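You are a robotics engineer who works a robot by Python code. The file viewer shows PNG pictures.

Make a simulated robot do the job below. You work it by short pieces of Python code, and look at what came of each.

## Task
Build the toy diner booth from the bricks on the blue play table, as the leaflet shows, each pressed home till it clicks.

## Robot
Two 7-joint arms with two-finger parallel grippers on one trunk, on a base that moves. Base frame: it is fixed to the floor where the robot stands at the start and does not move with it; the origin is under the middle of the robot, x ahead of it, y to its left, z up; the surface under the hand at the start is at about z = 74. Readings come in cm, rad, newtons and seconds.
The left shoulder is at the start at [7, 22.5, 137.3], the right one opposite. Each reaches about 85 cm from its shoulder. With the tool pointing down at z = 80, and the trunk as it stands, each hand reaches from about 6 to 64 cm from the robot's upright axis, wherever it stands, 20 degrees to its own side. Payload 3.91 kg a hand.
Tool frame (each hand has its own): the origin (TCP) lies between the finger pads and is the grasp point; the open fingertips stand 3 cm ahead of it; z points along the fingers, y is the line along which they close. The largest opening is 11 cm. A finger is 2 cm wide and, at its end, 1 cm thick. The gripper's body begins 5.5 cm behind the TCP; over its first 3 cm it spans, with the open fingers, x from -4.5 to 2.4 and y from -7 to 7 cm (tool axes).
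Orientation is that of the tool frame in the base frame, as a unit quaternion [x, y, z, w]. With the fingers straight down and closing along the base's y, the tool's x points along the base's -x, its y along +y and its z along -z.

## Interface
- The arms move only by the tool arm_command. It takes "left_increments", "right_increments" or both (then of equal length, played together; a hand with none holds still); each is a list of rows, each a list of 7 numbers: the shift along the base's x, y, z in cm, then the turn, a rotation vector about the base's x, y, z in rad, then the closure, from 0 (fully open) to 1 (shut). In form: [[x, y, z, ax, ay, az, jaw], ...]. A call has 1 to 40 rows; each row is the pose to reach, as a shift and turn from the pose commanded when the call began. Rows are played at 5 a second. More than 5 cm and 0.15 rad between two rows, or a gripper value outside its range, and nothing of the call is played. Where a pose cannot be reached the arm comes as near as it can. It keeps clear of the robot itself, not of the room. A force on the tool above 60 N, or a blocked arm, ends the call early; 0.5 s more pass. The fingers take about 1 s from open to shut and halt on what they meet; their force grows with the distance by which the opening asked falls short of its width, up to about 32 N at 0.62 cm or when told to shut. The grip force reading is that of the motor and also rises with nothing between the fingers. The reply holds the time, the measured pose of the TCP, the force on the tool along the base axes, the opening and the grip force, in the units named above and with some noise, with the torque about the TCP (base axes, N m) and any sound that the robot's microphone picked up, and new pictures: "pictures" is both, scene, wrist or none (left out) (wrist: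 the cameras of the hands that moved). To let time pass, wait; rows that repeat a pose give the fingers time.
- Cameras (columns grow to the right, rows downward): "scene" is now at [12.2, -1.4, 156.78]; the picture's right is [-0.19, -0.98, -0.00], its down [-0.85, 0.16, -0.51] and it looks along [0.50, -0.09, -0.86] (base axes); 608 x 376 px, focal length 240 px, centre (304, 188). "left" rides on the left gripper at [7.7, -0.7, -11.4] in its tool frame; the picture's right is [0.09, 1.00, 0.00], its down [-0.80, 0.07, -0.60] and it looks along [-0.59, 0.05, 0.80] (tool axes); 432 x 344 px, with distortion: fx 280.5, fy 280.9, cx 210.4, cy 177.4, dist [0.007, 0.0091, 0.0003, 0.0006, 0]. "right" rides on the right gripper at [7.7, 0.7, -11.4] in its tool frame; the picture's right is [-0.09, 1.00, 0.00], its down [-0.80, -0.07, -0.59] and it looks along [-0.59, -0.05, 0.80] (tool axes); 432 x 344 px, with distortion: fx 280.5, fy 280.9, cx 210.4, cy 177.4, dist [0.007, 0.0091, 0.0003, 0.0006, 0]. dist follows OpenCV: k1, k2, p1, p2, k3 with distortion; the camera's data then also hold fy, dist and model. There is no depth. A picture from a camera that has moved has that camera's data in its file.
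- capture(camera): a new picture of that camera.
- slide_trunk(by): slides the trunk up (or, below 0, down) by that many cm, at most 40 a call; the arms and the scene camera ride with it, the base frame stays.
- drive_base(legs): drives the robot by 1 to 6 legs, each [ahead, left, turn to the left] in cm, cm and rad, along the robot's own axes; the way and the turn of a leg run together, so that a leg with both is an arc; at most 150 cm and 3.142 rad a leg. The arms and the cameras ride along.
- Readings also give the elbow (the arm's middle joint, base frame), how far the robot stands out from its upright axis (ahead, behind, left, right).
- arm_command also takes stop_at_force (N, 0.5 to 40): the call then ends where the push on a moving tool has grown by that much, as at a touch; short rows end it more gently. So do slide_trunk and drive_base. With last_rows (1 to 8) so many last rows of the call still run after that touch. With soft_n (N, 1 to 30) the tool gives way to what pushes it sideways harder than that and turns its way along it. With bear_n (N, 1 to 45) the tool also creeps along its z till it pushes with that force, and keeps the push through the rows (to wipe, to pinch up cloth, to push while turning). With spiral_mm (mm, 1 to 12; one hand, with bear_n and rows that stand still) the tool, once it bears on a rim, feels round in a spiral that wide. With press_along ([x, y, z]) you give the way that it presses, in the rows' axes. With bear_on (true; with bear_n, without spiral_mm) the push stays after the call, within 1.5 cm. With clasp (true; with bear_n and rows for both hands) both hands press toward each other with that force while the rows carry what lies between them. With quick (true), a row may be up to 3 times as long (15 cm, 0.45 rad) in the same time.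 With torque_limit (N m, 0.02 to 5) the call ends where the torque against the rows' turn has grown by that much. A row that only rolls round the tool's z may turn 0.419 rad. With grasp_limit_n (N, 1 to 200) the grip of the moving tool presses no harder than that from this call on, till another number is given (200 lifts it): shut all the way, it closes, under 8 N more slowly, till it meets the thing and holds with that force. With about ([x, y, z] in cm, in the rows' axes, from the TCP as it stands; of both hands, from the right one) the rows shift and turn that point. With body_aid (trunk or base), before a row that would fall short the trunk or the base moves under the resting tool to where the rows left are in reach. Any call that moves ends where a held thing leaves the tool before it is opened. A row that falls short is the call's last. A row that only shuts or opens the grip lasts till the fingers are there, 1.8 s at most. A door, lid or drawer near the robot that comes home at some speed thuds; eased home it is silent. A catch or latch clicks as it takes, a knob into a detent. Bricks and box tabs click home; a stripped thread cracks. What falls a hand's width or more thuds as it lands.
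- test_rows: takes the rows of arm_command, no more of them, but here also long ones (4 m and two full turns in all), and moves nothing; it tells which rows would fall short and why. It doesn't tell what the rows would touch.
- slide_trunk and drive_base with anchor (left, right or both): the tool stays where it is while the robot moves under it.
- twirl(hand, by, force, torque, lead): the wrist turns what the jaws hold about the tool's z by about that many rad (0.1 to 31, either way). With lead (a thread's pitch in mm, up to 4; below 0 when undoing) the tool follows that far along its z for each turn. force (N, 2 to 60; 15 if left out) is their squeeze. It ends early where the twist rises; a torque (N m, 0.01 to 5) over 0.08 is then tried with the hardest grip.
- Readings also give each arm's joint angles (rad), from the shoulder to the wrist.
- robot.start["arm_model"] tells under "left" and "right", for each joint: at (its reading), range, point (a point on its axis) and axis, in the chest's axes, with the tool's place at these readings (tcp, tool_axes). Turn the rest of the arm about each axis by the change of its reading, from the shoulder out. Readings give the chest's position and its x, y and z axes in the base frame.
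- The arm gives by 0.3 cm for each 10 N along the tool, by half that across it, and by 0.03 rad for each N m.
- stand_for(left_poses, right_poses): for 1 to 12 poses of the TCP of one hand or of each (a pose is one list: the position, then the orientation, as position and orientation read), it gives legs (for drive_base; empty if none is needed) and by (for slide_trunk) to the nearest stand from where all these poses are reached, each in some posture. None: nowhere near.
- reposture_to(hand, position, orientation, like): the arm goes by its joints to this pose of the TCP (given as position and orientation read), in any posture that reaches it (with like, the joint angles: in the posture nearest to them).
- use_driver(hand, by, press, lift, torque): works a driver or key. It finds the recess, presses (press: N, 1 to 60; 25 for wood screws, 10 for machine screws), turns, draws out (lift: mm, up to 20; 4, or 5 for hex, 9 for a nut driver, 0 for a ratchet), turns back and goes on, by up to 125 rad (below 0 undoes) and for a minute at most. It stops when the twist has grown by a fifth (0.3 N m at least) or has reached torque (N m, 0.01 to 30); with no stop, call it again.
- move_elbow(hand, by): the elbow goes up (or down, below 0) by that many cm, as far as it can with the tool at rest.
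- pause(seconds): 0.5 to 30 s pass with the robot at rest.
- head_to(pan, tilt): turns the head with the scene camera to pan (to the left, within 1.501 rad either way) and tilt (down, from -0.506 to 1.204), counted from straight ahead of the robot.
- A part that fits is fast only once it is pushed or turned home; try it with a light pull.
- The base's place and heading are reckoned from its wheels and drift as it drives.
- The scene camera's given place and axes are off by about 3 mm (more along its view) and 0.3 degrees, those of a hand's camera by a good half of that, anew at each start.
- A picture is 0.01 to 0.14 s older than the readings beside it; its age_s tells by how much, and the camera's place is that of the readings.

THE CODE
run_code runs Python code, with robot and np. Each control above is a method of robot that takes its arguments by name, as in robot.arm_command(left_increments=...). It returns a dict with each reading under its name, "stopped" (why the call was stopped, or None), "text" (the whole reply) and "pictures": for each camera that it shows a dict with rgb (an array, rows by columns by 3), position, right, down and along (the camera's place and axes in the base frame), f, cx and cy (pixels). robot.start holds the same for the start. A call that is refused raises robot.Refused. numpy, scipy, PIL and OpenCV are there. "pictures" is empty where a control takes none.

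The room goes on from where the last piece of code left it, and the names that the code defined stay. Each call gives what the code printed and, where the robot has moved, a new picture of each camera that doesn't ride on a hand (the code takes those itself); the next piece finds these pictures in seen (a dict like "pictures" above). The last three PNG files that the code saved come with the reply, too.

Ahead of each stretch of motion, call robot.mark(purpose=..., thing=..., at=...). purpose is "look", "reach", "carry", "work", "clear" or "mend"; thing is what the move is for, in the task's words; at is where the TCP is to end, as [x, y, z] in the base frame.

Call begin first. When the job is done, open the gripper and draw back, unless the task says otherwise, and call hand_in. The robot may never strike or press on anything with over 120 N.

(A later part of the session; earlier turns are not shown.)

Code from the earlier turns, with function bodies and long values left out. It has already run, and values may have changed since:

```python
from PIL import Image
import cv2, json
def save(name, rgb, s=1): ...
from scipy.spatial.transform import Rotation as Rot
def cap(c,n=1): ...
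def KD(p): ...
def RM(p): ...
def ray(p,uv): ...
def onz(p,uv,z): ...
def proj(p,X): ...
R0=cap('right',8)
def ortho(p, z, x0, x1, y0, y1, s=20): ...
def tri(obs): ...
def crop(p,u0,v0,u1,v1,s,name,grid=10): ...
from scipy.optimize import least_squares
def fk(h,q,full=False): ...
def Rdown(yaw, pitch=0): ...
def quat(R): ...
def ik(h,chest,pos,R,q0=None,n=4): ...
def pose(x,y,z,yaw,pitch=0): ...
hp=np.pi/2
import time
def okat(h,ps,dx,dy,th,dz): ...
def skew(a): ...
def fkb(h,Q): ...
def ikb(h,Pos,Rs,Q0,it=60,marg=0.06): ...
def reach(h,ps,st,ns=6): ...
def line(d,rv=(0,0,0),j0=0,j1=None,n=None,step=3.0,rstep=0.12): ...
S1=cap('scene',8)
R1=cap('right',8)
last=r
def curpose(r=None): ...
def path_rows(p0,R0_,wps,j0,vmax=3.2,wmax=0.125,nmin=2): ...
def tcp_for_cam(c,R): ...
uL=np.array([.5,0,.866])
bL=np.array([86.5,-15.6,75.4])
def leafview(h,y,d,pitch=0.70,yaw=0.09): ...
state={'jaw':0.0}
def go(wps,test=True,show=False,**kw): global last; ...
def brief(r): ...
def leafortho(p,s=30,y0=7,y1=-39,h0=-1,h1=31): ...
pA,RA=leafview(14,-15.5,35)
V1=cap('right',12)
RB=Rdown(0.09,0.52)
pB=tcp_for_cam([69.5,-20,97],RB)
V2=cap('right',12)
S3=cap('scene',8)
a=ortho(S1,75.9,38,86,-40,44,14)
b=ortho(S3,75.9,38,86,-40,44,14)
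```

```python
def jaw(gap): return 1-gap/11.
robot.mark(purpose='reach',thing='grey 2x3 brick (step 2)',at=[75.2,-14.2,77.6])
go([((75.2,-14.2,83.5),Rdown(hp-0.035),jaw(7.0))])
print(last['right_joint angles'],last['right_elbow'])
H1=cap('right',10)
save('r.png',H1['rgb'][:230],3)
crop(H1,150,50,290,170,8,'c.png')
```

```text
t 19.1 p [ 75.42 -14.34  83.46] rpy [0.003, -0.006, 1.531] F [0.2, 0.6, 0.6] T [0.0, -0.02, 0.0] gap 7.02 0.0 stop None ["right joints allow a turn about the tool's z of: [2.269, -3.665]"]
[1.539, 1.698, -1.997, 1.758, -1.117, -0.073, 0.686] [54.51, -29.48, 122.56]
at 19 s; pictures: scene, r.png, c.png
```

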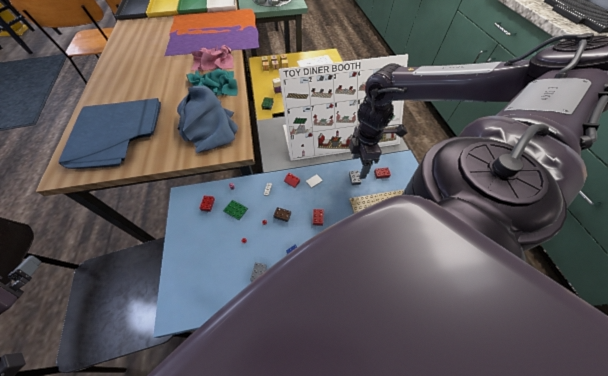

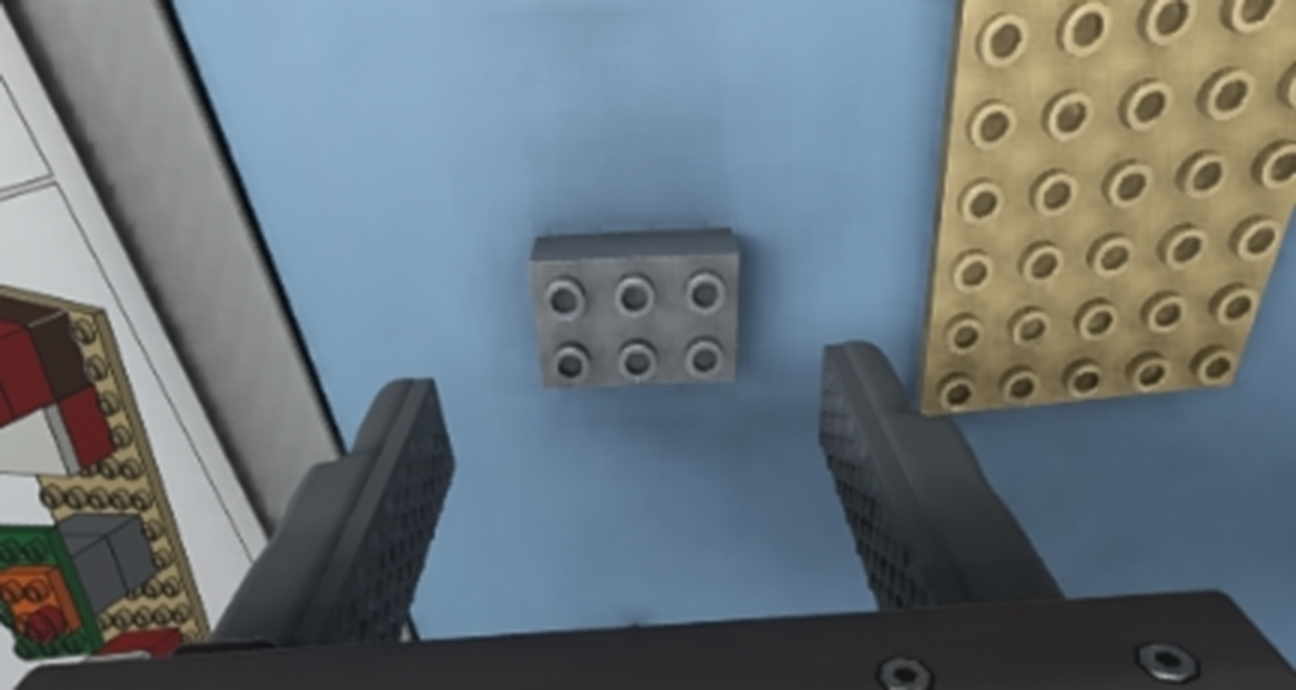

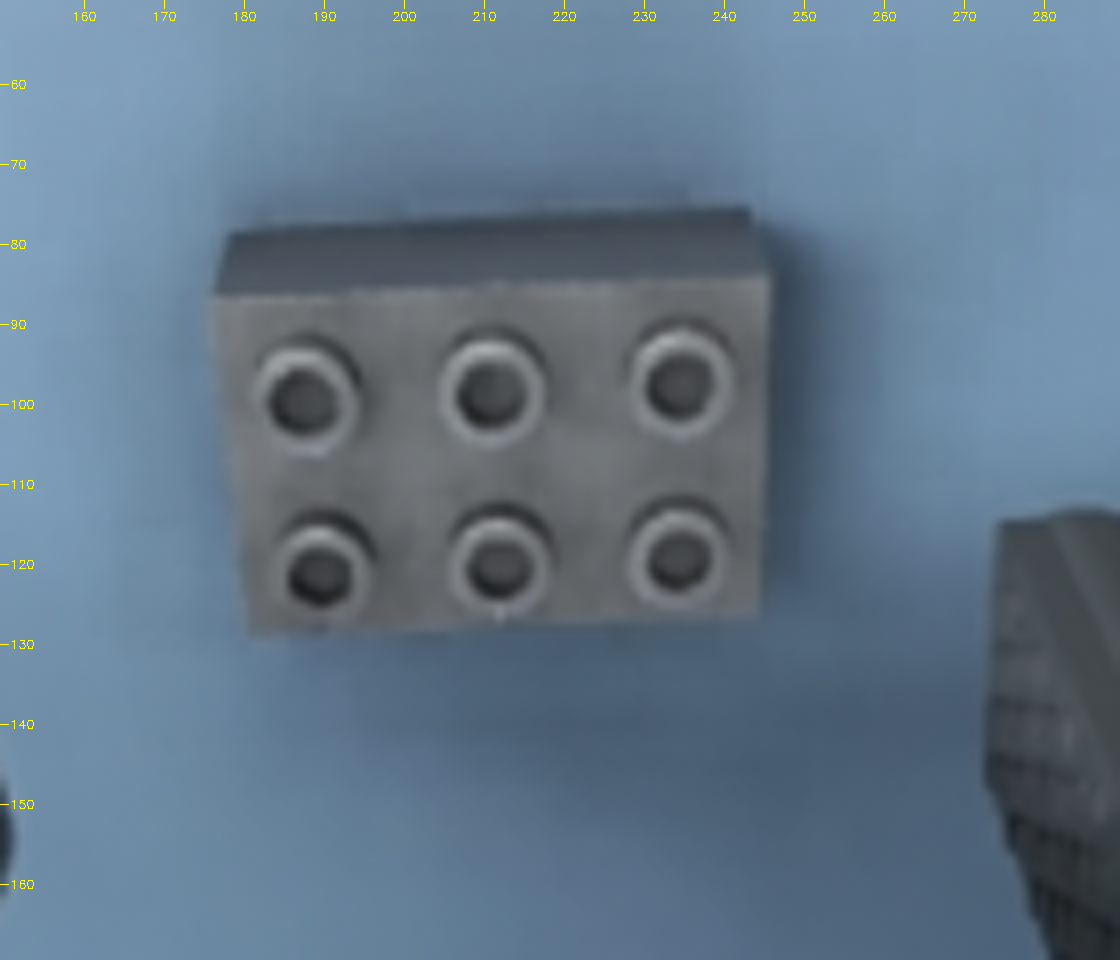

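```python
from scipy.ndimage import map_coordinates, gaussian_filter
PIT=1.6;HB=1.92;HP=0.64;HS=0.34;RO=0.47;RI=0.29;CL=0.02
def T4(R,t):
    M=np.eye(4);M[:3,:3]=R;M[:3,3]=t;return M
def TP(x,y,z,yaw): return T4(Rot.from_euler('z',yaw).as_matrix(),[x,y,z])
def ap(M,X): return np.asarray(X,float)@M[:3,:3].T+M[:3,3]
def model(nx,ny,h,kind='box'):
    """origin at the middle of the underside; local x has nx studs"""
    m=dict(nx=nx,ny=ny,h=h,kind=kind,a=nx*PIT/2-CL,b=ny*PIT/2-CL)
    st=[((i-(nx-1)/2)*PIT,(j-(ny-1)/2)*PIT) for i in range(nx) for j in range(ny)]
    if kind=='tile': st=[]
    if kind=='slope': st=[s for s in st if s[1]>0]
    m['studs']=np.array(st).reshape(-1,2); return m
MB=model(3,2,HB);MT=model(3,2,HP,'tile');MS=model(3,2,HB,'slope');M13=model(3,1,HP);MG=model(3,4,HP);MO=model(2,2,HP)
MRB=model(1,1,HB,'round');MRP=model(1,1,HP,'round');MBASE=model(5,14,HP)
def feats(m,camloc,use='se'):
    """edge samples in the part's frame: point, tangent, type (0 straight, 1 hole rim, 2 stud rim, 3 round rim), stud index"""
    Pn=[];Tn=[];Ty=[];Id=[]
    def seg(A,B):
        A=np.array(A,float);B=np.array(B,float);L=np.linalg.norm(B-A);n=max(2,int(L/0.2))
        for s in np.linspace(min(.2/L,.4),1-min(.2/L,.4),n): Pn.append(A+(B-A)*s);Tn.append((B-A)/L);Ty.append(0);Id.append(-1)
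    def circ(c,r,z,ty,i,n=16,sel=None):
        for t in np.arange(n)*2*np.pi/n:
            nv=np.array([np.cos(t),np.sin(t)])
            if sel is not None and not sel(nv): continue
            Pn.append([c[0]+r*nv[0],c[1]+r*nv[1],z]);Tn.append([-nv[1],nv[0],0]);Ty.append(ty);Id.append(i)
    a,b,h=m['a'],m['b'],m['h']
    if 'e' in use:
        if m['kind']=='round':
            circ((0,0),a,h,3,-1,32)
        else:
            prof=[(-b,0),(b,0),(b,h),(-b,h)] if m['kind']!='slope' else [(-b,0),(b,0),(b,h),(0,h),(-b,LIP)]
            n=len(prof);vis=[]
            for i in range(n):
                (y0,z0),(y1,z1)=prof[i],prof[(i+1)%n]
                vis.append((z1-z0)*(camloc[1]-y0)-(y1-y0)*(camloc[2]-z0)>0)
            for i in range(n):
                (y0,z0),(y1,z1)=prof[i],prof[(i+1)%n]
                if vis[i] or vis[i-1]: seg((-a,y0,z0),(a,y0,z0))
                for sx in (-1,1):
                    if (vis[i] or sx*camloc[0]>a) and np.hypot(y1-y0,z1-z0)>0.7: seg((sx*a,y0,z0),(sx*a,y1,z1))
    if 's' in use:
        for i,c in enumerate(m['studs']):
            circ(c,RI,h+HS,1,i); circ(c,RO,h+HS,2,i)
    return np.array(Pn),np.array(Tn),np.array(Ty),np.array(Id)
LIP=0.34
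def hitbox(o,X,M,lo,hi,eps=0.03):
    Mi=np.linalg.inv(M);o_=ap(Mi,o);d=ap(Mi,X)-o_;d[np.abs(d)<1e-9]=1e-9
    t0=(np.array(lo)-o_)/d;t1=(np.array(hi)-o_)/d
    tn=np.minimum(t0,t1).max(1);tf=np.maximum(t0,t1).min(1)
    return (tn<tf)&(tn<1-eps/np.linalg.norm(d,axis=1))&(tf>0)
# nominal camera mount, from the given data
def camM(p): return T4(RM(p).T,p['position'])
Rm0=np.array([[-0.09,1,0],[-0.80,-0.07,-0.59],[-0.59,-0.05,0.80]])
pc,Rc=curpose(); MOUNT=np.linalg.inv(T4(Rc,pc))@camM(H1); print(MOUNT)
def toolM(p): return p['toolM'] if 'toolM' in p else camM(p)@np.linalg.inv(MOUNT)
def hidden(p,X,occ,gap):
    o=p['position'];Tm=toolM(p);hid=np.zeros(len(X),bool)
    if gap is not None:
        g=gap/2
        for s in (-1,1):
            for lo,hi in (([-1.15,g-.08,0.5],[1.15,g+1.3,3.1]),([-1.3,g-.08,-6],[1.3,g+2.2,1.3])):
                l=np.array(lo,float);h_=np.array(hi,float)
                if s<0: l[1],h_[1]=-hi[1],-lo[1]
                hid|=hitbox(o,X,Tm,l,h_,0)
        hid|=hitbox(o,X,Tm,[-4.5,-7.5,-9],[2.6,7.5,-5.4])
    for m,M in occ:
        hid|=hitbox(o,X,M,[-m['a']-.08,-m['b']-.08,0],[m['a']+.08,m['b']+.08,m['h']+(HS if len(m['studs']) else 0)+.03])
    return hid
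def prep(p):
    if 'sm' not in p: p['sm']=gaussian_filter(p['rgb'].astype(float),(0.5,0.5,0))
    return p['sm']
def measure(p,m,M,rng_,occ=(),gap=None,use='se',sel=None):
    im=prep(p);Pn,Tn,Ty,Id=feats(m,ap(np.linalg.inv(M),p['position']),use)
    X=ap(M,Pn);uv=proj(p,X);t=proj(p,ap(M,Pn+Tn*0.01))-uv;t/=np.linalg.norm(t,axis=1,keepdims=True)+1e-12
    nv=np.c_[t[:,1],-t[:,0]]
    Hh,Ww=im.shape[:2]
    ok=(uv[:,0]>3)&(uv[:,0]<Ww-4)&(uv[:,1]>3)&(uv[:,1]<Hh-4)&~hidden(p,X,occ,gap)&((X-p['position'])@p['along']>1)
    if sel is not None: ok&=sel(Pn,Ty,Id)
    if len(m['studs']):
        # edges that the part's own studs hide
        o=ap(np.linalg.inv(M),p['position'])
        for z in (m['h']+HS*.5,m['h']+HS):
            Q=Pn+(o-Pn)*((z-Pn[:,2])/(o[2]-Pn[:,2]))[:,None]
            dd=np.linalg.norm(Q[:,None,:2]-m['studs'][None],axis=2).min(1)
            ok&=~(((Ty==0)|(Ty==3))&(dd<RO+.1))
    Pn,Ty,Id,uv,nv=Pn[ok],Ty[ok],Id[ok],uv[ok],nv[ok]
    if len(Pn)==0: return None
    # outward side of rims
    cen=np.c_[m['studs'][np.maximum(Id,0)],np.full(len(Id),m['h']+HS)] if len(m['studs']) else Pn
    sg=np.sign(((uv-proj(p,ap(M,cen)))*nv).sum(1));nv[Id>=0]*=sg[Id>=0,None]
    s=np.arange(-rng_-.5,rng_+.51,.25);G=uv[:,None]+s[None,:,None]*nv[:,None]
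    V=np.stack([map_coordinates(im[...,c],[G[...,1],G[...,0]],order=3,mode='nearest') for c in range(3)],-1)
    Dv=V[:,4:]-V[:,:-4];s=s[2:-2];lum=Dv.sum(2)/1.732
    g=np.linalg.norm(Dv,axis=2);g[Ty==1]=lum[Ty==1];g[Ty==2]=-lum[Ty==2]
    k=np.argmax(g*np.exp(-.5*(s/(1.3*rng_))**2),1);ii=np.arange(len(k))
    for _ in range(4):
        k=np.clip(k,1,len(s)-2);k=k+(g[ii,k+1]>g[ii,k]).astype(int)-(g[ii,k-1]>g[ii,k]).astype(int)
    good=(k>0)&(k<len(s)-1);k=np.clip(k,1,len(s)-2)
    y0,y1,y2=g[ii,k-1],g[ii,k],g[ii,k+1];off=s[k]+.25*np.clip(.5*(y0-y2)/(y0-2*y1+y2-1e-9),-1,1)
    good&=y1>4
    w=np.minimum(y1/18,1)*np.where(Ty==2,.6,1)
    return dict(P=Pn[good],uv=(uv+off[:,None]*nv)[good],n=nv[good],w=w[good],ty=Ty[good],id=Id[good],off=off[good])
def dM(v): return T4(Rot.from_rotvec(v[3:]).as_matrix(),v[:3])
def fit(p,m,M,dof='xyw',rs=(5,3,2,1.5,1.5),occ=(),gap=None,use='se',sel=None,verbose=False):
    idx=['xyzuvw'.index(c) for c in dof]
    for r_ in rs:
        d=measure(p,m,M,r_,occ,gap,use,sel)
        def f(x):
            v=np.zeros(6);v[idx]=x
            return ((proj(p,ap(M@dM(v),d['P']))-d['uv'])*d['n']).sum(1)*d['w']
        s=least_squares(f,np.zeros(len(idx)),loss='cauchy',f_scale=max(.3,r_/5),x_scale=[1 if i<3 else .3 for i in idx])
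        v=np.zeros(6);v[idx]=s.x;M=M@dM(v)
    res=s.fun/d['w'];fit.d=d;fit.res=res
    fit.q=(len(res),round(float(np.median(np.abs(res))),2))
    if verbose: print('fit',desc(M),fit.q,[(t,round(float(np.median(res[d['ty']==t])),2)) for t in (1,2,3) if (d['ty']==t).any()])
    return M
def desc(M): return np.round(M[:3,3],2).tolist()+np.round(np.degrees(Rot.from_matrix(M[:3,:3]).as_euler('xyz')),2).tolist()
def coarse(p,m,M,r=1.0,ry=0.2,occ=(),gap=None,use='se',st=0.1,sel=None):
    """grid search on edge strength"""
    im=gaussian_filter(p['rgb'].astype(np.float32),(.9,.9,0));gy,gx=np.gradient(im,axis=(0,1))
    Pn,Tn,Ty,Id=feats(m,ap(np.linalg.inv(M),p['position']),use)
    ok=~hidden(p,ap(M,Pn),occ,gap)&(Ty!=2)
    if sel is not None: ok&=sel(Pn,Ty,Id)
    Pn,Tn,Ty,Id=Pn[ok],Tn[ok],Ty[ok],Id[ok]
    if len(Pn)>400: k=np.random.default_rng(0).choice(len(Pn),400,False);Pn,Tn,Ty,Id=Pn[k],Tn[k],Ty[k],Id[k]
    g=np.arange(-r,r+1e-6,st);DX,DY=[a.ravel() for a in np.meshgrid(g,g)];best=(-1e9,None)
    for w in (np.arange(-ry,ry+1e-6,0.025) if ry>0 else [0]):
        Mw=M@dM(np.array([0,0,0,0,0,w]));X=ap(Mw,Pn);uv=proj(p,X)
        t=proj(p,ap(Mw,Pn+Tn*.01))-uv;t/=np.linalg.norm(t,axis=1,keepdims=True)+1e-12;nv=np.c_[t[:,1],-t[:,0]]
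        if (Id>=0).any():
            cen=np.c_[m['studs'][np.maximum(Id,0)],np.full(len(Id),m['h']+HS)]
            sg=np.sign(((uv-proj(p,ap(Mw,cen)))*nv).sum(1));nv[Id>=0]*=sg[Id>=0,None]
        Jx=(proj(p,X+[.5,0,0])-proj(p,X-[.5,0,0]));Jy=(proj(p,X+[0,.5,0])-proj(p,X-[0,.5,0]))
        U=(uv[None]+DX[:,None,None]*Jx[None]+DY[:,None,None]*Jy[None]).astype(np.float32)
        Gn=cv2.remap(gx,U[...,0],U[...,1],cv2.INTER_LINEAR)*nv[None,:,0,None]+cv2.remap(gy,U[...,0],U[...,1],cv2.INTER_LINEAR)*nv[None,:,1,None]
        sc=np.where(Ty[None]==1,Gn.sum(2)/1.732,np.linalg.norm(Gn,axis=2));sc=np.clip(sc,-20,20).mean(1)
        k=sc.argmax()
        if sc[k]>best[0]: Mb=Mw.copy();Mb[:2,3]+=[DX[k],DY[k]];best=(sc[k],Mb)
    return best[1]
def overlay(p,items,name,box=(0,0,432,215),s=3,gap=None):
    u0,v0,u1,v1=box
    im=cv2.resize(p['rgb'][v0:v1,u0:u1],None,fx=s,fy=s,interpolation=cv2.INTER_CUBIC)
    for k,(m,M) in enumerate(items):
        Pn,Tn,Ty,Id=feats(m,ap(np.linalg.inv(M),p['position']));X=ap(M,Pn)
        ok=~hidden(p,X,[it for j,it in enumerate(items) if j!=k and it[0] is not MBASE],gap)&(Ty!=2)&((X-p['position'])@p['along']>1)
        if not ok.any(): continue
        for u,v in proj(p,X[ok]):
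            if abs(u)<2000 and abs(v)<2000: cv2.circle(im,(int((u-u0+.5)*s),int((v-v0+.5)*s)),1,(0,255,0) if k%2==0 else (255,0,255),-1)
    Image.fromarray(im).save(name)
ZT=74.0
t=time.time()
Mg=coarse(H1,MB,TP(75.2,-14.2,ZT,-.03),gap=7);Mg=fit(H1,MB,Mg,gap=7,verbose=True)
Mg6=fit(H1,MB,Mg,'xyzw',rs=(2,1.5,1.5),gap=7,verbose=True)
Mp=coarse(H1,MBASE,TP(63.6,-20.7,ZT,-.02),r=.7,ry=.05,gap=7);Mp=fit(H1,MBASE,Mp,'xyzw',rs=(2,1.5,1.5),gap=7,verbose=True)
Mp6=fit(H1,MBASE,Mp,'xyzuvw',rs=(1.5,1.5,1.5),gap=7,verbose=True)
overlay(H1,[(MB,Mg6),(MBASE,Mp)],'c.png',(150,0,432,170),5,gap=7);print(time.time()-t)
```

```text
[[ -0.09  -0.8   -0.59   7.67]
 [  1.    -0.07  -0.05   0.76]
 [ -0.    -0.59   0.8  -11.38]
 [  0.     0.     0.     1.  ]]
fit [75.23, -14.1, 74.0, 0.0, 0.0, -4.59] (302, 0.19) [(1, -0.1), (2, 0.12)]
fit [75.23, -14.12, 74.05, 0.0, 0.0, -4.58] (300, 0.17) [(1, -0.08), (2, 0.11)]
fit [63.9, -21.19, 74.17, 0.0, 0.0, -0.52] (920, 0.16) [(1, 0.02), (2, 0.2)]
fit [63.89, -21.18, 74.16, -0.01, 0.24, -0.5] (920, 0.16) [(1, 0.02), (2, 0.21)]
2.912367582321167
at 19 s; pictures: c.png
```

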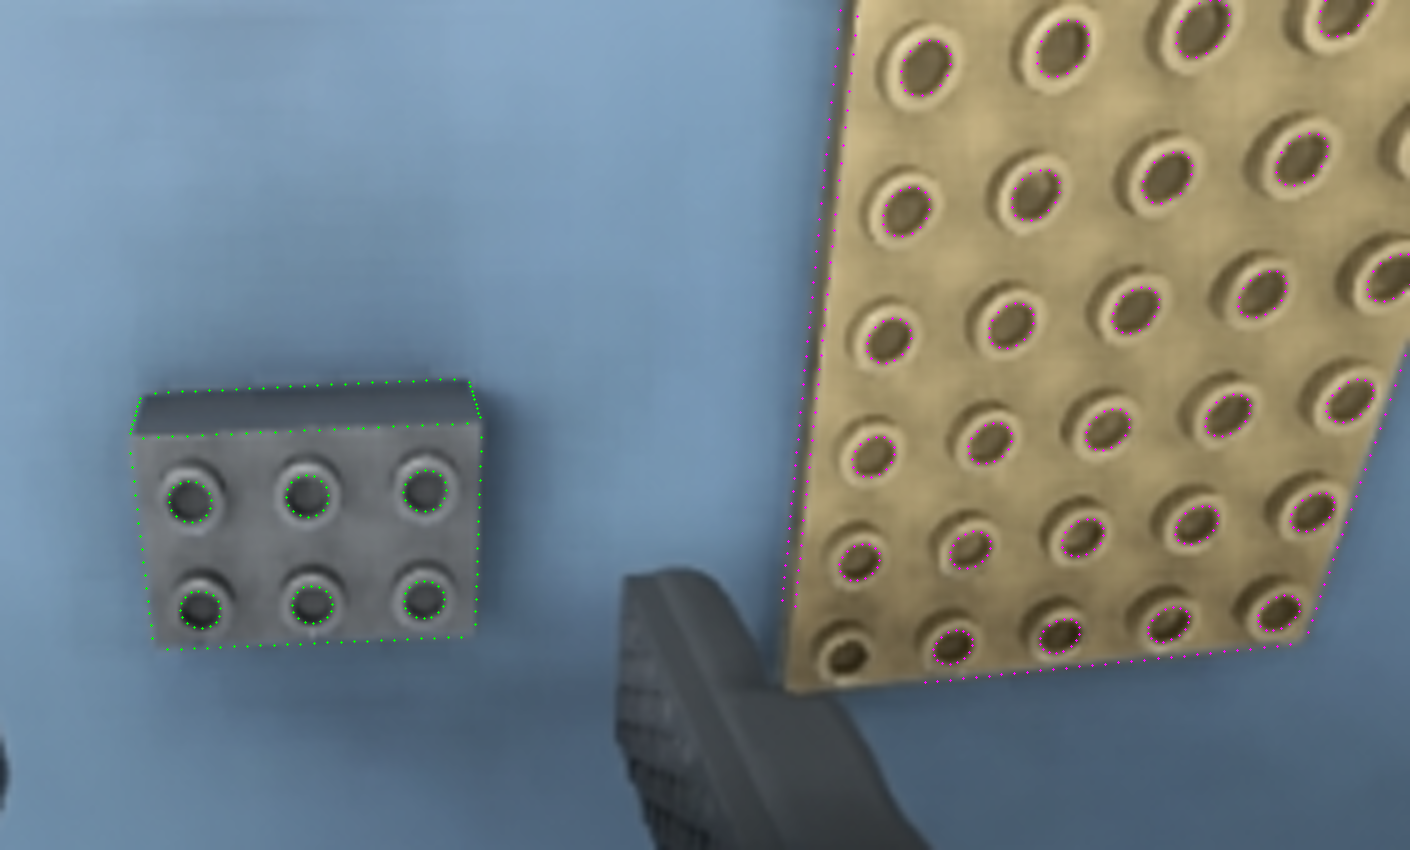

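```python
def fingerview(p,gap,name,s=8):
    Tm=toolM(p);ims=[]
    for sg in (-1,1):
        g=gap/2*sg
        pts=np.array([[1,g,3],[-1,g,3],[1,g+sg,3],[1,g,0],[-1,g,0],[1,g,-3],[-1,g,-3]])
        uv=proj(p,ap(Tm,pts));u0=int(uv[0,0])-35;v0=100
        im=cv2.resize(p['rgb'][v0:v0+110,u0:u0+70],None,fx=s,fy=s,interpolation=cv2.INTER_CUBIC)
        im=np.clip(im.astype(float)*1.5,0,255).astype(np.uint8)
        for u,v in uv: cv2.circle(im,(int((u-u0+.5)*s),int((v-v0+.5)*s)),3,(255,0,0),-1)
        ims.append(im);print(u0,v0,uv[:3].round(1).tolist())
    Image.fromarray(np.hstack(ims)).save(name)
fingerview(H1,7.02,'f.png'); fingerview(R1,11.0,'g.png')
for m,M0 in [(MB,TP(66,12.4,74,1.0)),(MG,TP(71,26.7,74,-.7)),(M13,TP(77,15.8,74,-.38))]:
    M=coarse(R1,m,M0,ry=.25,gap=11);M=fit(R1,m,M,'xyzw',gap=11,verbose=True)
```

```text
109 100 [[144.5, 125.2], [152.0, 155.5], [127.0, 126.6]]
235 100 [[270.7, 115.2], [269.3, 146.8], [289.2, 113.7]]
74 100 [[109.8, 128.0], [119.6, 157.9], [92.4, 129.3]]
272 100 [[307.6, 112.2], [303.5, 144.3], [326.4, 110.7]]
fit [66.2, 12.45, 73.94, 0.0, 0.0, 60.24] (321, 0.19) [(1, -0.06), (2, 0.07)]
fit [71.05, 26.9, 74.06, 0.0, 0.0, -40.52] (467, 0.22) [(1, 0.2), (2, -0.14)]
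fit [76.66, 15.89, 74.14, 0.0, 0.0, -22.02] (144, 0.14) [(1, 0.25), (2, -0.05)]
at 19 s; pictures: f.png, g.png
```

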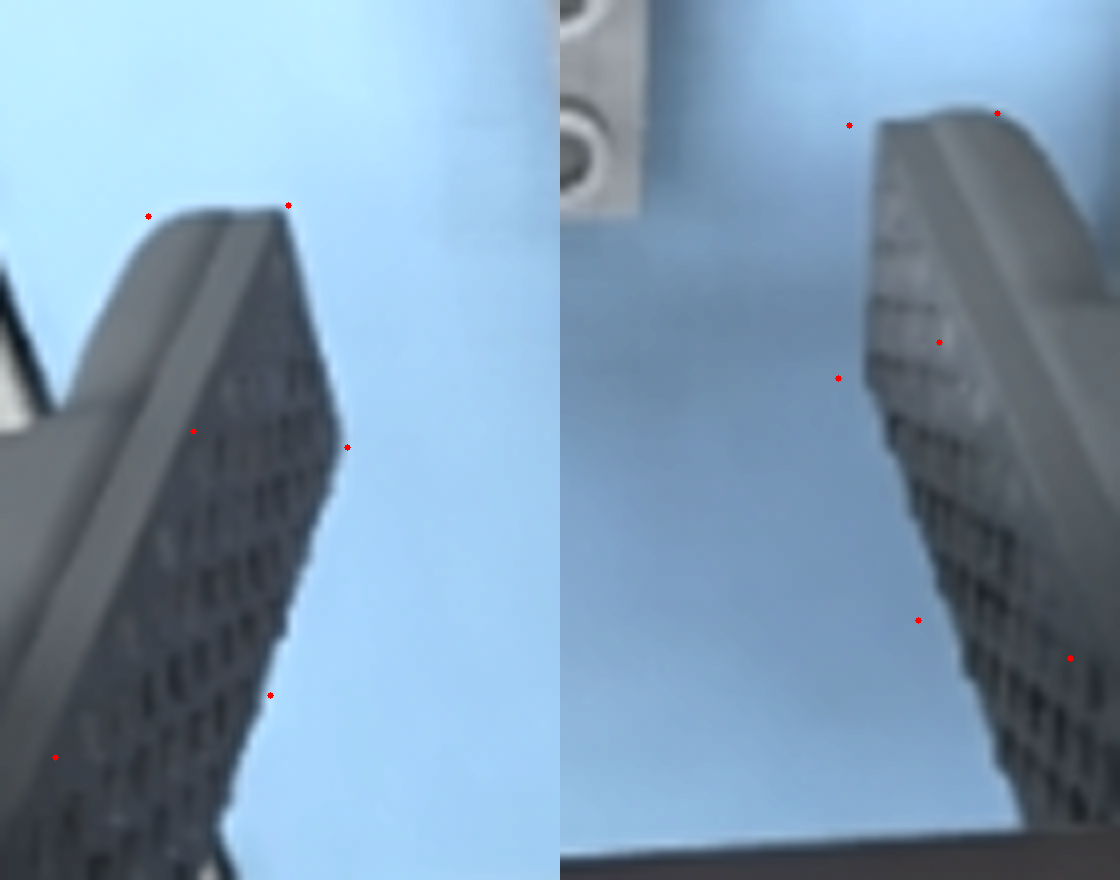

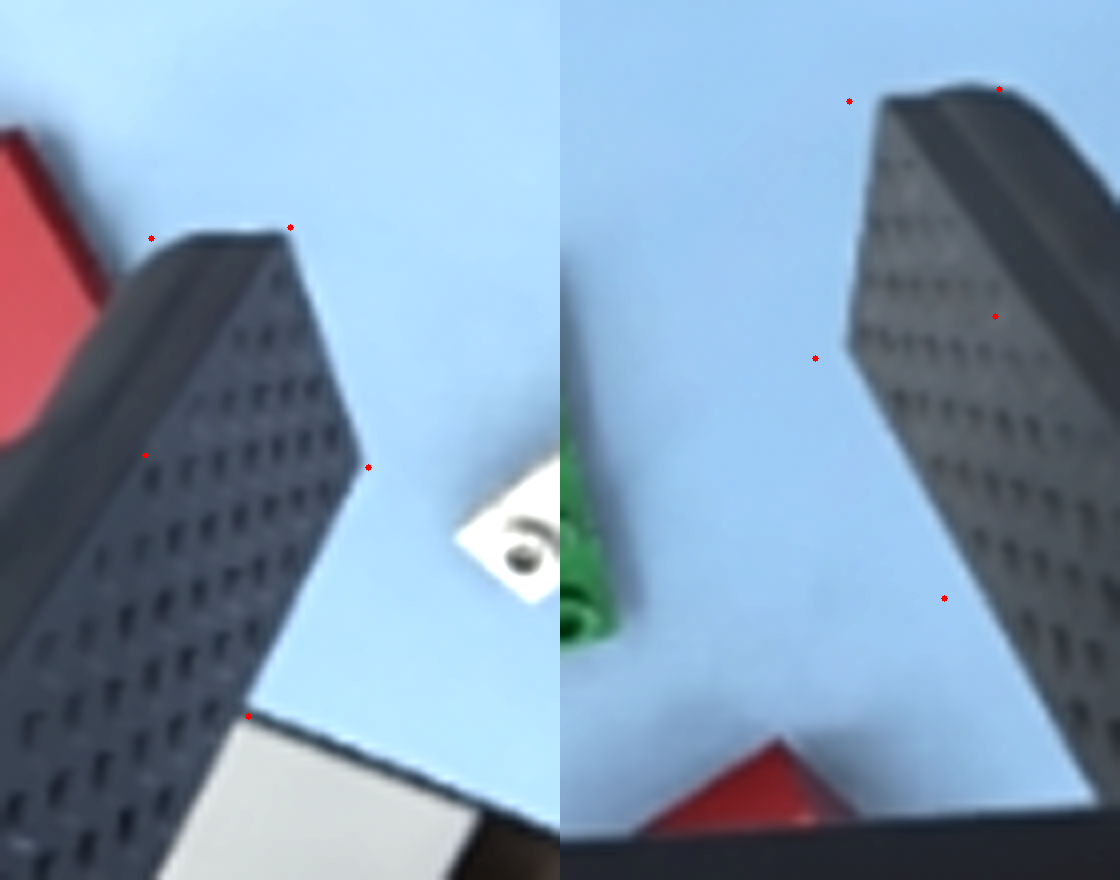

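```python
LOG=[]   # (picture, [(name, model, pose)], gap)
LOG.append((H1,[('greyB',MB,Mg6),('base',MBASE,Mp)],7.0))
def yawof(M): return np.arctan2(M[1,0],M[0,0])
def toolnow(): p,R=curpose(); return T4(R,p)
def send(rows,**kw):
    global last
    last=robot.arm_command(right_increments=rows,**kw); state['jaw']=rows[-1][6]; brief(last); return last
def grasp(xy,yaw,ztcp,**kw):
    p0,Rc=curpose();R=Rdown(yaw)
    rows=path_rows(p0,Rc,[((xy[0],xy[1],ztcp+min(2.6,(p0[2]-ztcp)*.55)),R,None),((xy[0],xy[1],ztcp),R,None)],state['jaw'],vmax=1.6)
    rows+= [rows[-1][:],rows[-1][:6]+[1.0]]
    tx=robot.test_rows(right_increments=rows)['text']
    if not tx.startswith('every'): print('NOT MOVED',tx); return None
    return send(rows,**kw)
ZT=74.08
grasp(Mg6[:2,3],yawof(Mg6)+hp,ZT+3.62)
G1=cap('right',6)
Tg=toolM(G1)
Mh=fit(G1,MB,TP(*Tg[:2,3],ZT,yawof(Mg6)),'xyzw',gap=last['right_finger_gap'],verbose=True)
Mh6=fit(G1,MB,Mh,'xyzuvw',rs=(1.5,1.5),gap=last['right_finger_gap'],verbose=True)
print('in hand',desc(np.linalg.inv(Tg)@Mh))
overlay(G1,[(MB,Mh)],'c.png',(130,50,290,190),7,gap=4.7)
```

```text
t 21.7 p [ 75.21 -14.    77.8 ] rpy [-0.001, 0.001, 1.493] F [0.2, 0.6, 0.3] T [0.05, 0.0, 0.01] gap 4.64 32.2 stop None ["right joints allow a turn about the tool's z of: [2.269, -3.665]"]
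fit [75.22, -14.15, 74.02, 0.0, 0.0, -4.49] (270, 0.22) [(1, -0.1), (2, 0.15)]
fit [75.19, -14.15, 74.02, 0.02, 0.71, -4.17] (269, 0.21) [(1, -0.09), (2, 0.16)]
in hand [0.01, 0.08, 3.64, -179.68, -0.09, -90.21]
at 22 s; pictures: scene, c.png
```

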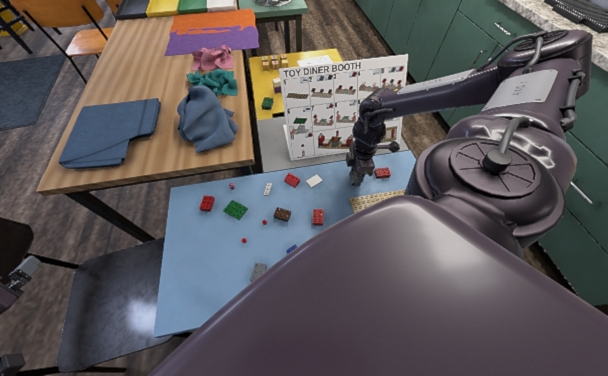

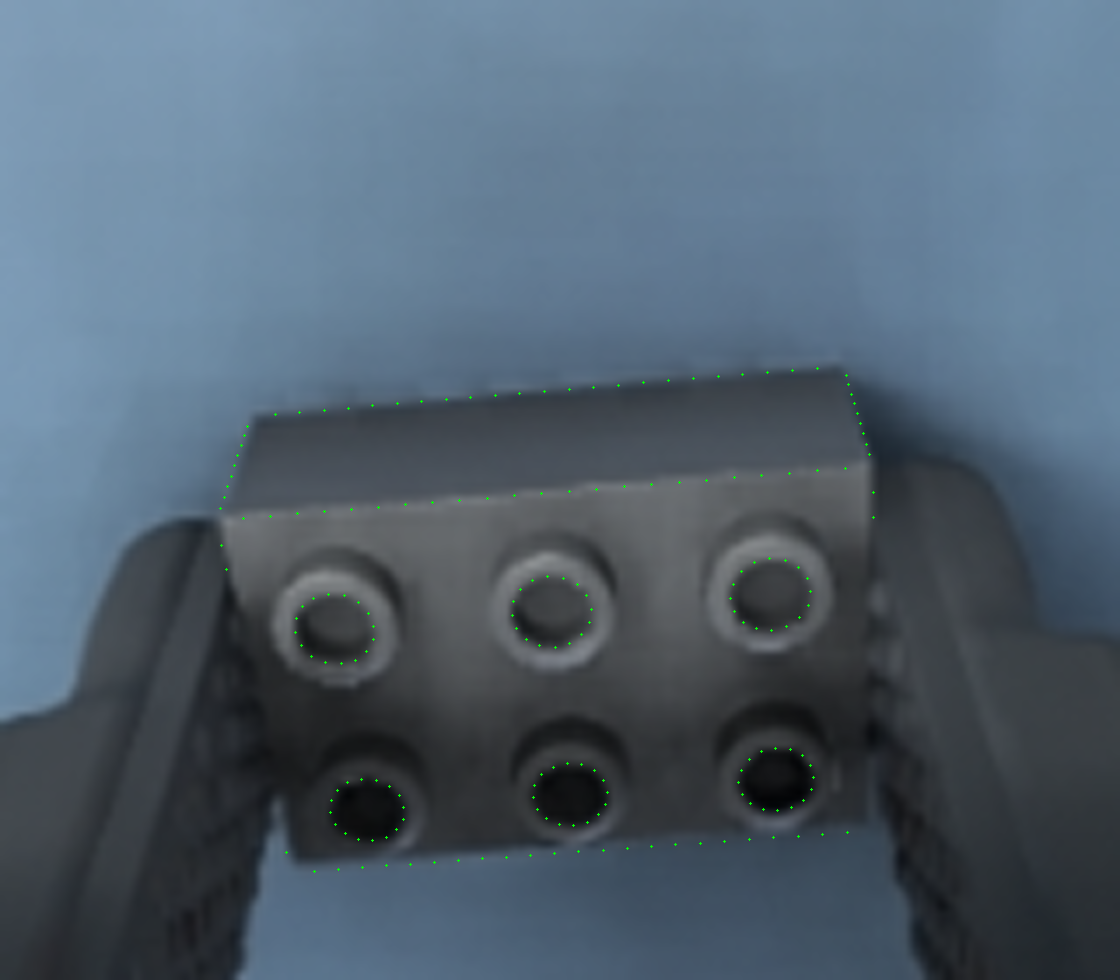

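```python
def geomfit(p,m,M,gap):
    d=measure(p,m,M,2,(),gap)
    def f(x):
        Pn=d['P'].copy();st=d['id']>=0
        Pn[st,2]+=x[4]
        c=m['studs'][d['id'][st]];rr=np.where(d['ty'][st]==1,(RI+x[5])/RI,(RO+x[6])/RO)
        Pn[st,:2]=c+(Pn[st,:2]-c)*rr[:,None]
        Pn[~st,0]*=(m['a']-x[7])/m['a'];Pn[~st,1]*=(m['b']-x[7])/m['b']
        return ((proj(p,ap(M@dM(np.r_[x[:3],0,0,x[3]]),Pn))-d['uv'])*d['n']).sum(1)*d['w']
    s=least_squares(f,np.zeros(8),loss='cauchy',f_scale=.3);print(s.x.round(3).tolist(),np.median(np.abs(s.fun)).round(3))
geomfit(G1,MB,Mh,4.7);geomfit(H1,MB,Mg6,7);geomfit(H1,MBASE,Mp,7)
Mb_=fit(R1,MB,TP(66.2,12.45,73.94,1.051),'xyzw',gap=11);geomfit(R1,MB,Mb_,11)
Mgr=fit(R1,MG,TP(71.05,26.9,74.06,-.707),'xyzw',gap=11);geomfit(R1,MG,Mgr,11)
print(last['pictures'].keys(), G1['position'], robot.capture(camera='right')['pictures']['right']['position'])
```

```text
[-0.002, 0.012, -0.106, -0.0, 0.101, 0.005, -0.009, 0.013] 0.13
[-0.002, -0.004, -0.046, -0.001, 0.078, 0.004, -0.008, 0.007] 0.109
[0.004, -0.002, -0.056, 0.0, 0.064, -0.001, -0.015, 0.007] 0.093
[-0.014, 0.032, -0.008, -0.0, 0.153, 0.001, -0.006, 0.009] 0.084
[0.002, -0.091, 0.058, -0.001, 0.111, -0.029, 0.023, 0.026] 0.071
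dict_keys([]) [ 73.9  -21.64  89.08] [ 73.9  -21.64  89.08]
at 22 s; pictures: none, as the robot has not moved
```

```python
HS=0.44;RO=0.465;RI=0.292
for m in (MB,MT,MS,M13,MG,MO,MRB,MRP,MBASE): m['a']-=0.01;m['b']-=0.01
CL=0.03
Mg6=fit(H1,MB,Mg6,'xyzw',rs=(2,1.5,1.5),gap=7,verbose=True)
Mh=fit(G1,MB,Mh,'xyzw',rs=(2,1.5,1.5),gap=4.7,verbose=True)
Mp=fit(H1,MBASE,Mp,'xyzw',rs=(2,1.5,1.5),gap=7,verbose=True)
Mb_=fit(R1,MB,Mb_,'xyzw',rs=(2,1.5,1.5),gap=11,verbose=True)
Mgr=fit(R1,MG,Mgr,'xyzw',rs=(2,1.5,1.5),gap=11,verbose=True)
M13b=fit(R1,M13,TP(76.66,15.89,74.1,-.384),'xyzw',gap=11,verbose=True)
Mp0=coarse(R0,MBASE,TP(63.5,-21.4,74.1,-.02),r=.7,ry=.05,gap=11);Mp0=fit(R0,MBASE,Mp0,'xyzw',rs=(2,1.5,1.5),gap=11,verbose=True)
overlay(R0,[(MBASE,Mp0)],'a.png',(140,150,220,205),14,gap=11)
overlay(R1,[(MG,Mgr),(M13,M13b)],'b.png',(125,125,290,195),8,gap=11)
overlay(H1,[(MBASE,Mp)],'c.png',(295,0,355,70),14,gap=7)
```

```text
fit [75.23, -14.12, 74.0, 0.0, 0.0, -4.67] (299, 0.14) [(1, -0.03), (2, 0.02)]
fit [75.22, -14.13, 73.9, 0.0, 0.0, -4.52] (267, 0.18) [(1, -0.06), (2, 0.05)]
fit [63.9, -21.18, 74.08, 0.0, 0.0, -0.52] (905, 0.15) [(1, 0.05), (2, 0.13)]
fit [66.16, 12.45, 73.95, 0.0, 0.0, 60.22] (321, 0.12) [(1, 0.01), (2, 0.02)]
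fit [71.04, 26.89, 74.02, 0.0, 0.0, -40.49] (467, 0.22) [(1, 0.25), (2, -0.23)]
fit [76.56, 15.89, 74.24, 0.0, 0.0, -21.98] (147, 0.18) [(1, 0.34), (2, -0.23)]
fit [63.43, -21.42, 73.41, 0.0, 0.0, -3.6] (1750, 0.57) [(1, 0.06), (2, -0.1)]
at 22 s; pictures: a.png, b.png, c.png
```

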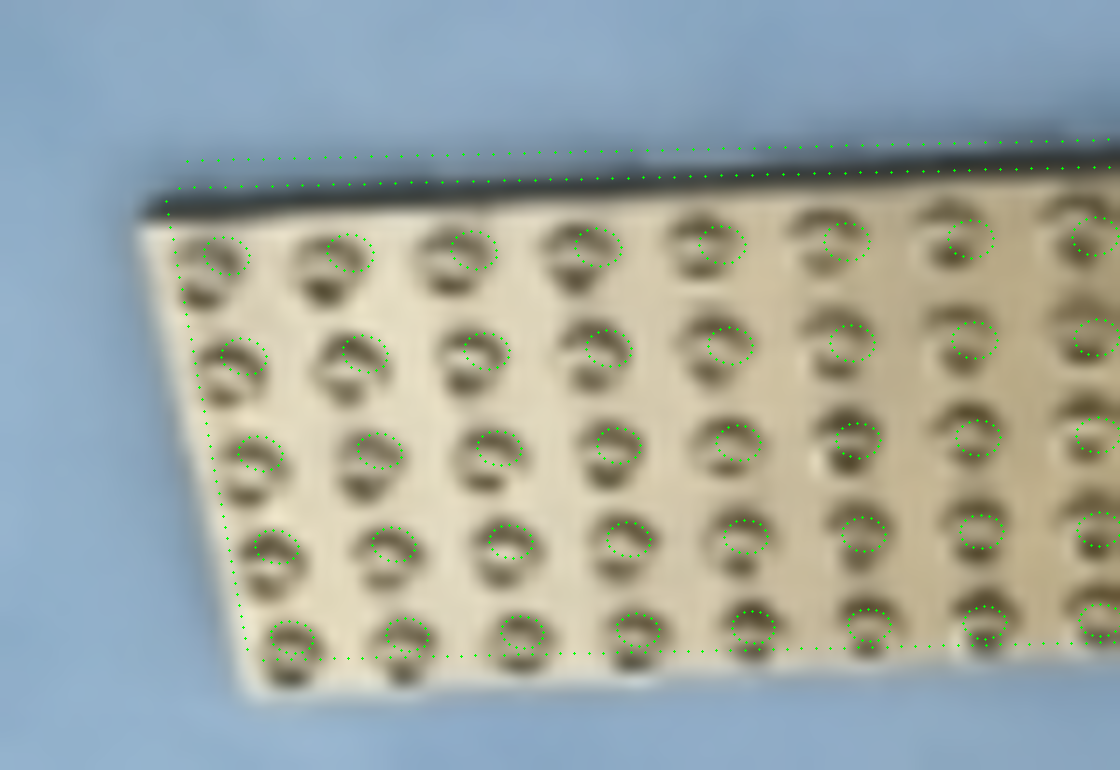

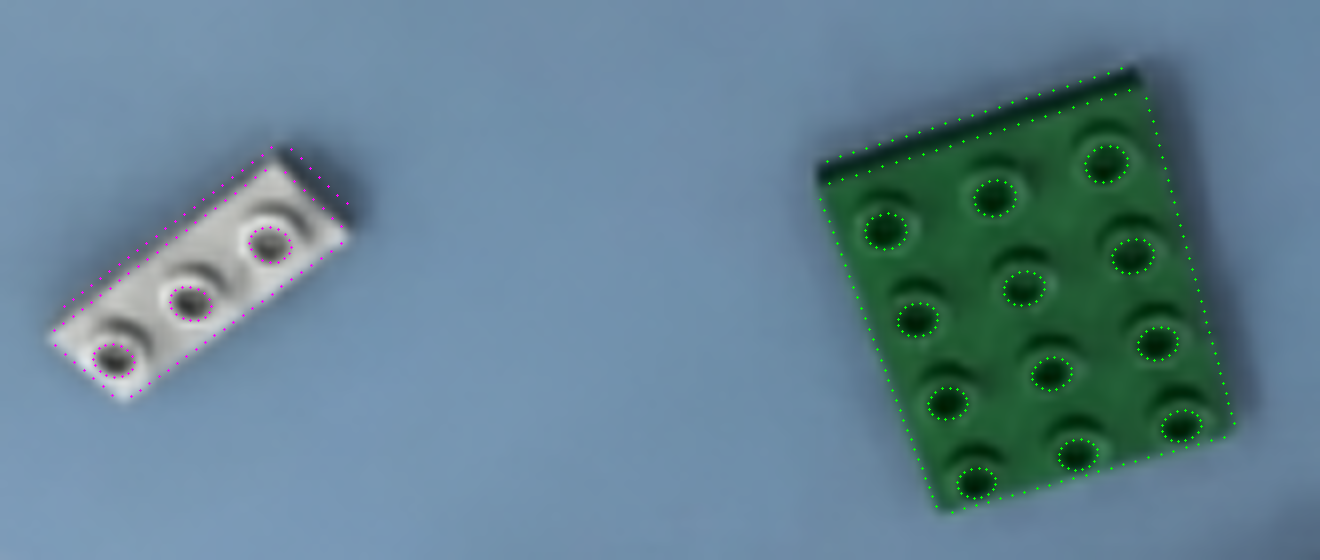

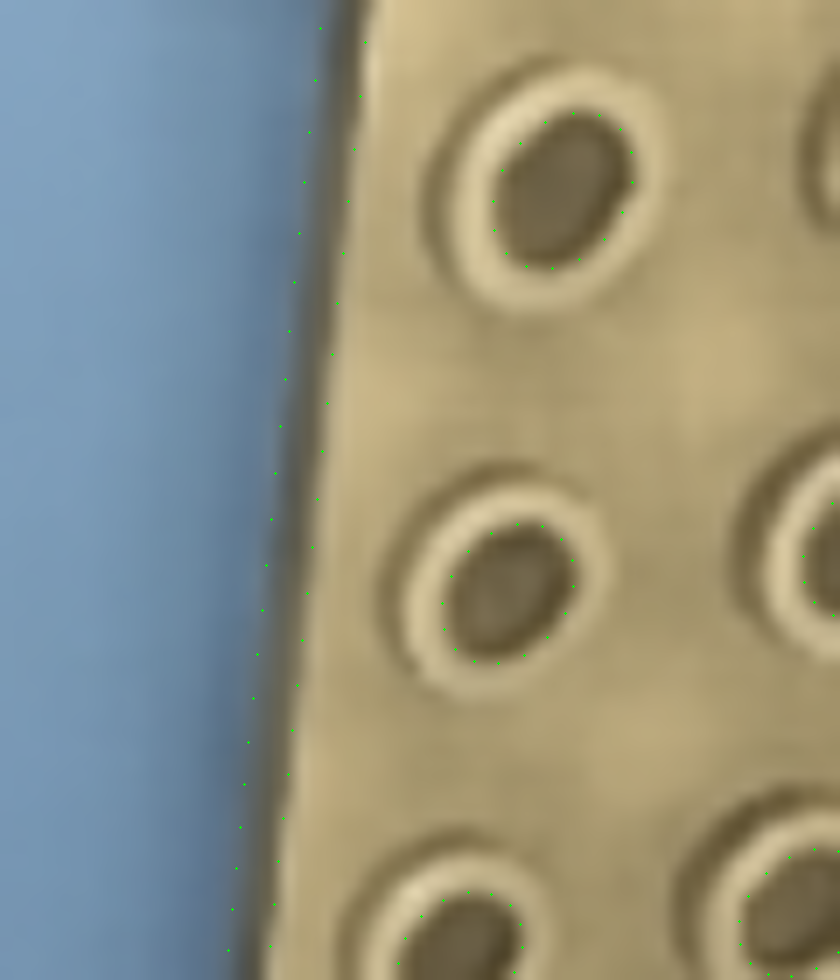

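```python
rr_=np.array([[-0.0889,0.996,0.0],[-0.8013,-0.0715,-0.5939],[-0.5915,-0.0528,0.8045]]);u_,s_,vt_=np.linalg.svd(rr_)
MOUNT=T4((u_@vt_).T,[7.7,0.7,-11.38])
PAIRS=[]
def toolnow(): return toolM(robot.capture(camera='right')['pictures']['right'])
def curpose(r=None):
    if r is not None: return np.array(r['right_position'],float),Rot.from_quat(r['right_orientation']).as_matrix()
    T=toolnow(); return T[:3,3],T[:3,:3]
def brief(r):
    p,R=curpose(r);T=toolnow(); e=Rot.from_matrix(T[:3,:3]@np.diag([-1.,1,-1])).as_euler('xyz')
    PAIRS.append((T4(R,p),T))
    extra=[l for l in r['text'].split('\n') if not any(l.startswith(k) for k in ('clock','left','right_','right joints','trunk','robot x','stands','chest','head'))]
    print('t',r['clock'],'p',p,'cam-p',T[:3,3],'rpy',np.round(e,3).tolist(),'F',r['right_wrist_force'],'T',r['right_ft_torque'],'gap',r['right_finger_gap'],r['right_grip_force'],'stop',r['stopped'],extra)
BASE=Mp.copy()
def slot(row,col,z,yaw=0):
    """pose on the base plate: row 0..4 from the near side, col 0..13 from the left, z above the plate's top"""
    return TP((row-2)*PIT,(6.5-col)*PIT,HP+z,yaw)
def level(T):
    return T4(Rdown(np.arctan2(-T[1,0],-T[0,0])),T[:3,3])
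INH=np.linalg.inv(toolM(G1))@Mh; print(desc(INH))
def tool_for(Mt,inh):
    R=Rdown(0);T=Mt@np.linalg.inv(inh);R=level(T)[:3,:3]
    return T4(R,Mt[:3,3]-R@inh[:3,3])
Tt=tool_for(BASE@slot(2,6.5,0),INH);p0,Rc=curpose()
robot.mark(purpose='carry',thing='grey 2x3 brick to the middle of the base plate (step 2)',at=Tt[:3,3].tolist())
R=Tt[:3,:3];pt=Tt[:3,3]
go([(p0+[-.3,-.2,2.6],Rc,None),(pt+[1,.6,2.6],R,None),(pt+[0,0,1.5],R,None)],vmax=2.6)
A1=cap('right',8);Ta=toolM(A1)
Mh=fit(A1,MB,Ta@INH,'xyzw',rs=(3,2,1.5,1.5),gap=4.7,verbose=True)
Mp=fit(A1,MBASE,BASE,'xyzw',rs=(3,2,1.5,1.5),occ=[(MB,Mh)],gap=4.7,verbose=True)
Mp6=fit(A1,MBASE,Mp,'xyzuvw',rs=(1.5,1.5),occ=[(MB,Mh)],gap=4.7,verbose=True)
print('in hand',desc(np.linalg.inv(Ta)@Mh),'rel',desc(np.linalg.inv(Mp@slot(2,6.5,0))@Mh))
overlay(A1,[(MB,Mh),(MBASE,Mp)],'c.png',(90,0,340,210),5,gap=4.7)
```

```text
[0.05, -0.01, 3.77, -179.76, -0.06, -89.95]
t 24.5 p [ 63.95 -21.27  80.  ] cam-p [ 63.95 -21.09  80.08] rpy [-0.003, 0.003, 1.565] F [-1.4, 0.3, 0.0] T [0.02, 0.01, 0.01] gap 4.64 31.7 stop None []
fit [63.97, -21.16, 76.33, 0.1, -0.14, -0.37] (260, 0.18) [(1, -0.04), (2, 0.05)]
fit [63.94, -21.14, 74.06, 0.0, 0.0, -0.6] (765, 0.15) [(1, -0.02), (2, 0.13)]
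fit [63.94, -21.14, 74.06, 0.02, 0.18, -0.58] (765, 0.15) [(1, -0.02), (2, 0.12)]
in hand [0.06, -0.02, 3.75, -179.76, -0.06, -89.97] rel [0.03, -0.02, 1.63, 0.1, -0.14, 0.22]
at 25 s; pictures: scene, c.png
```

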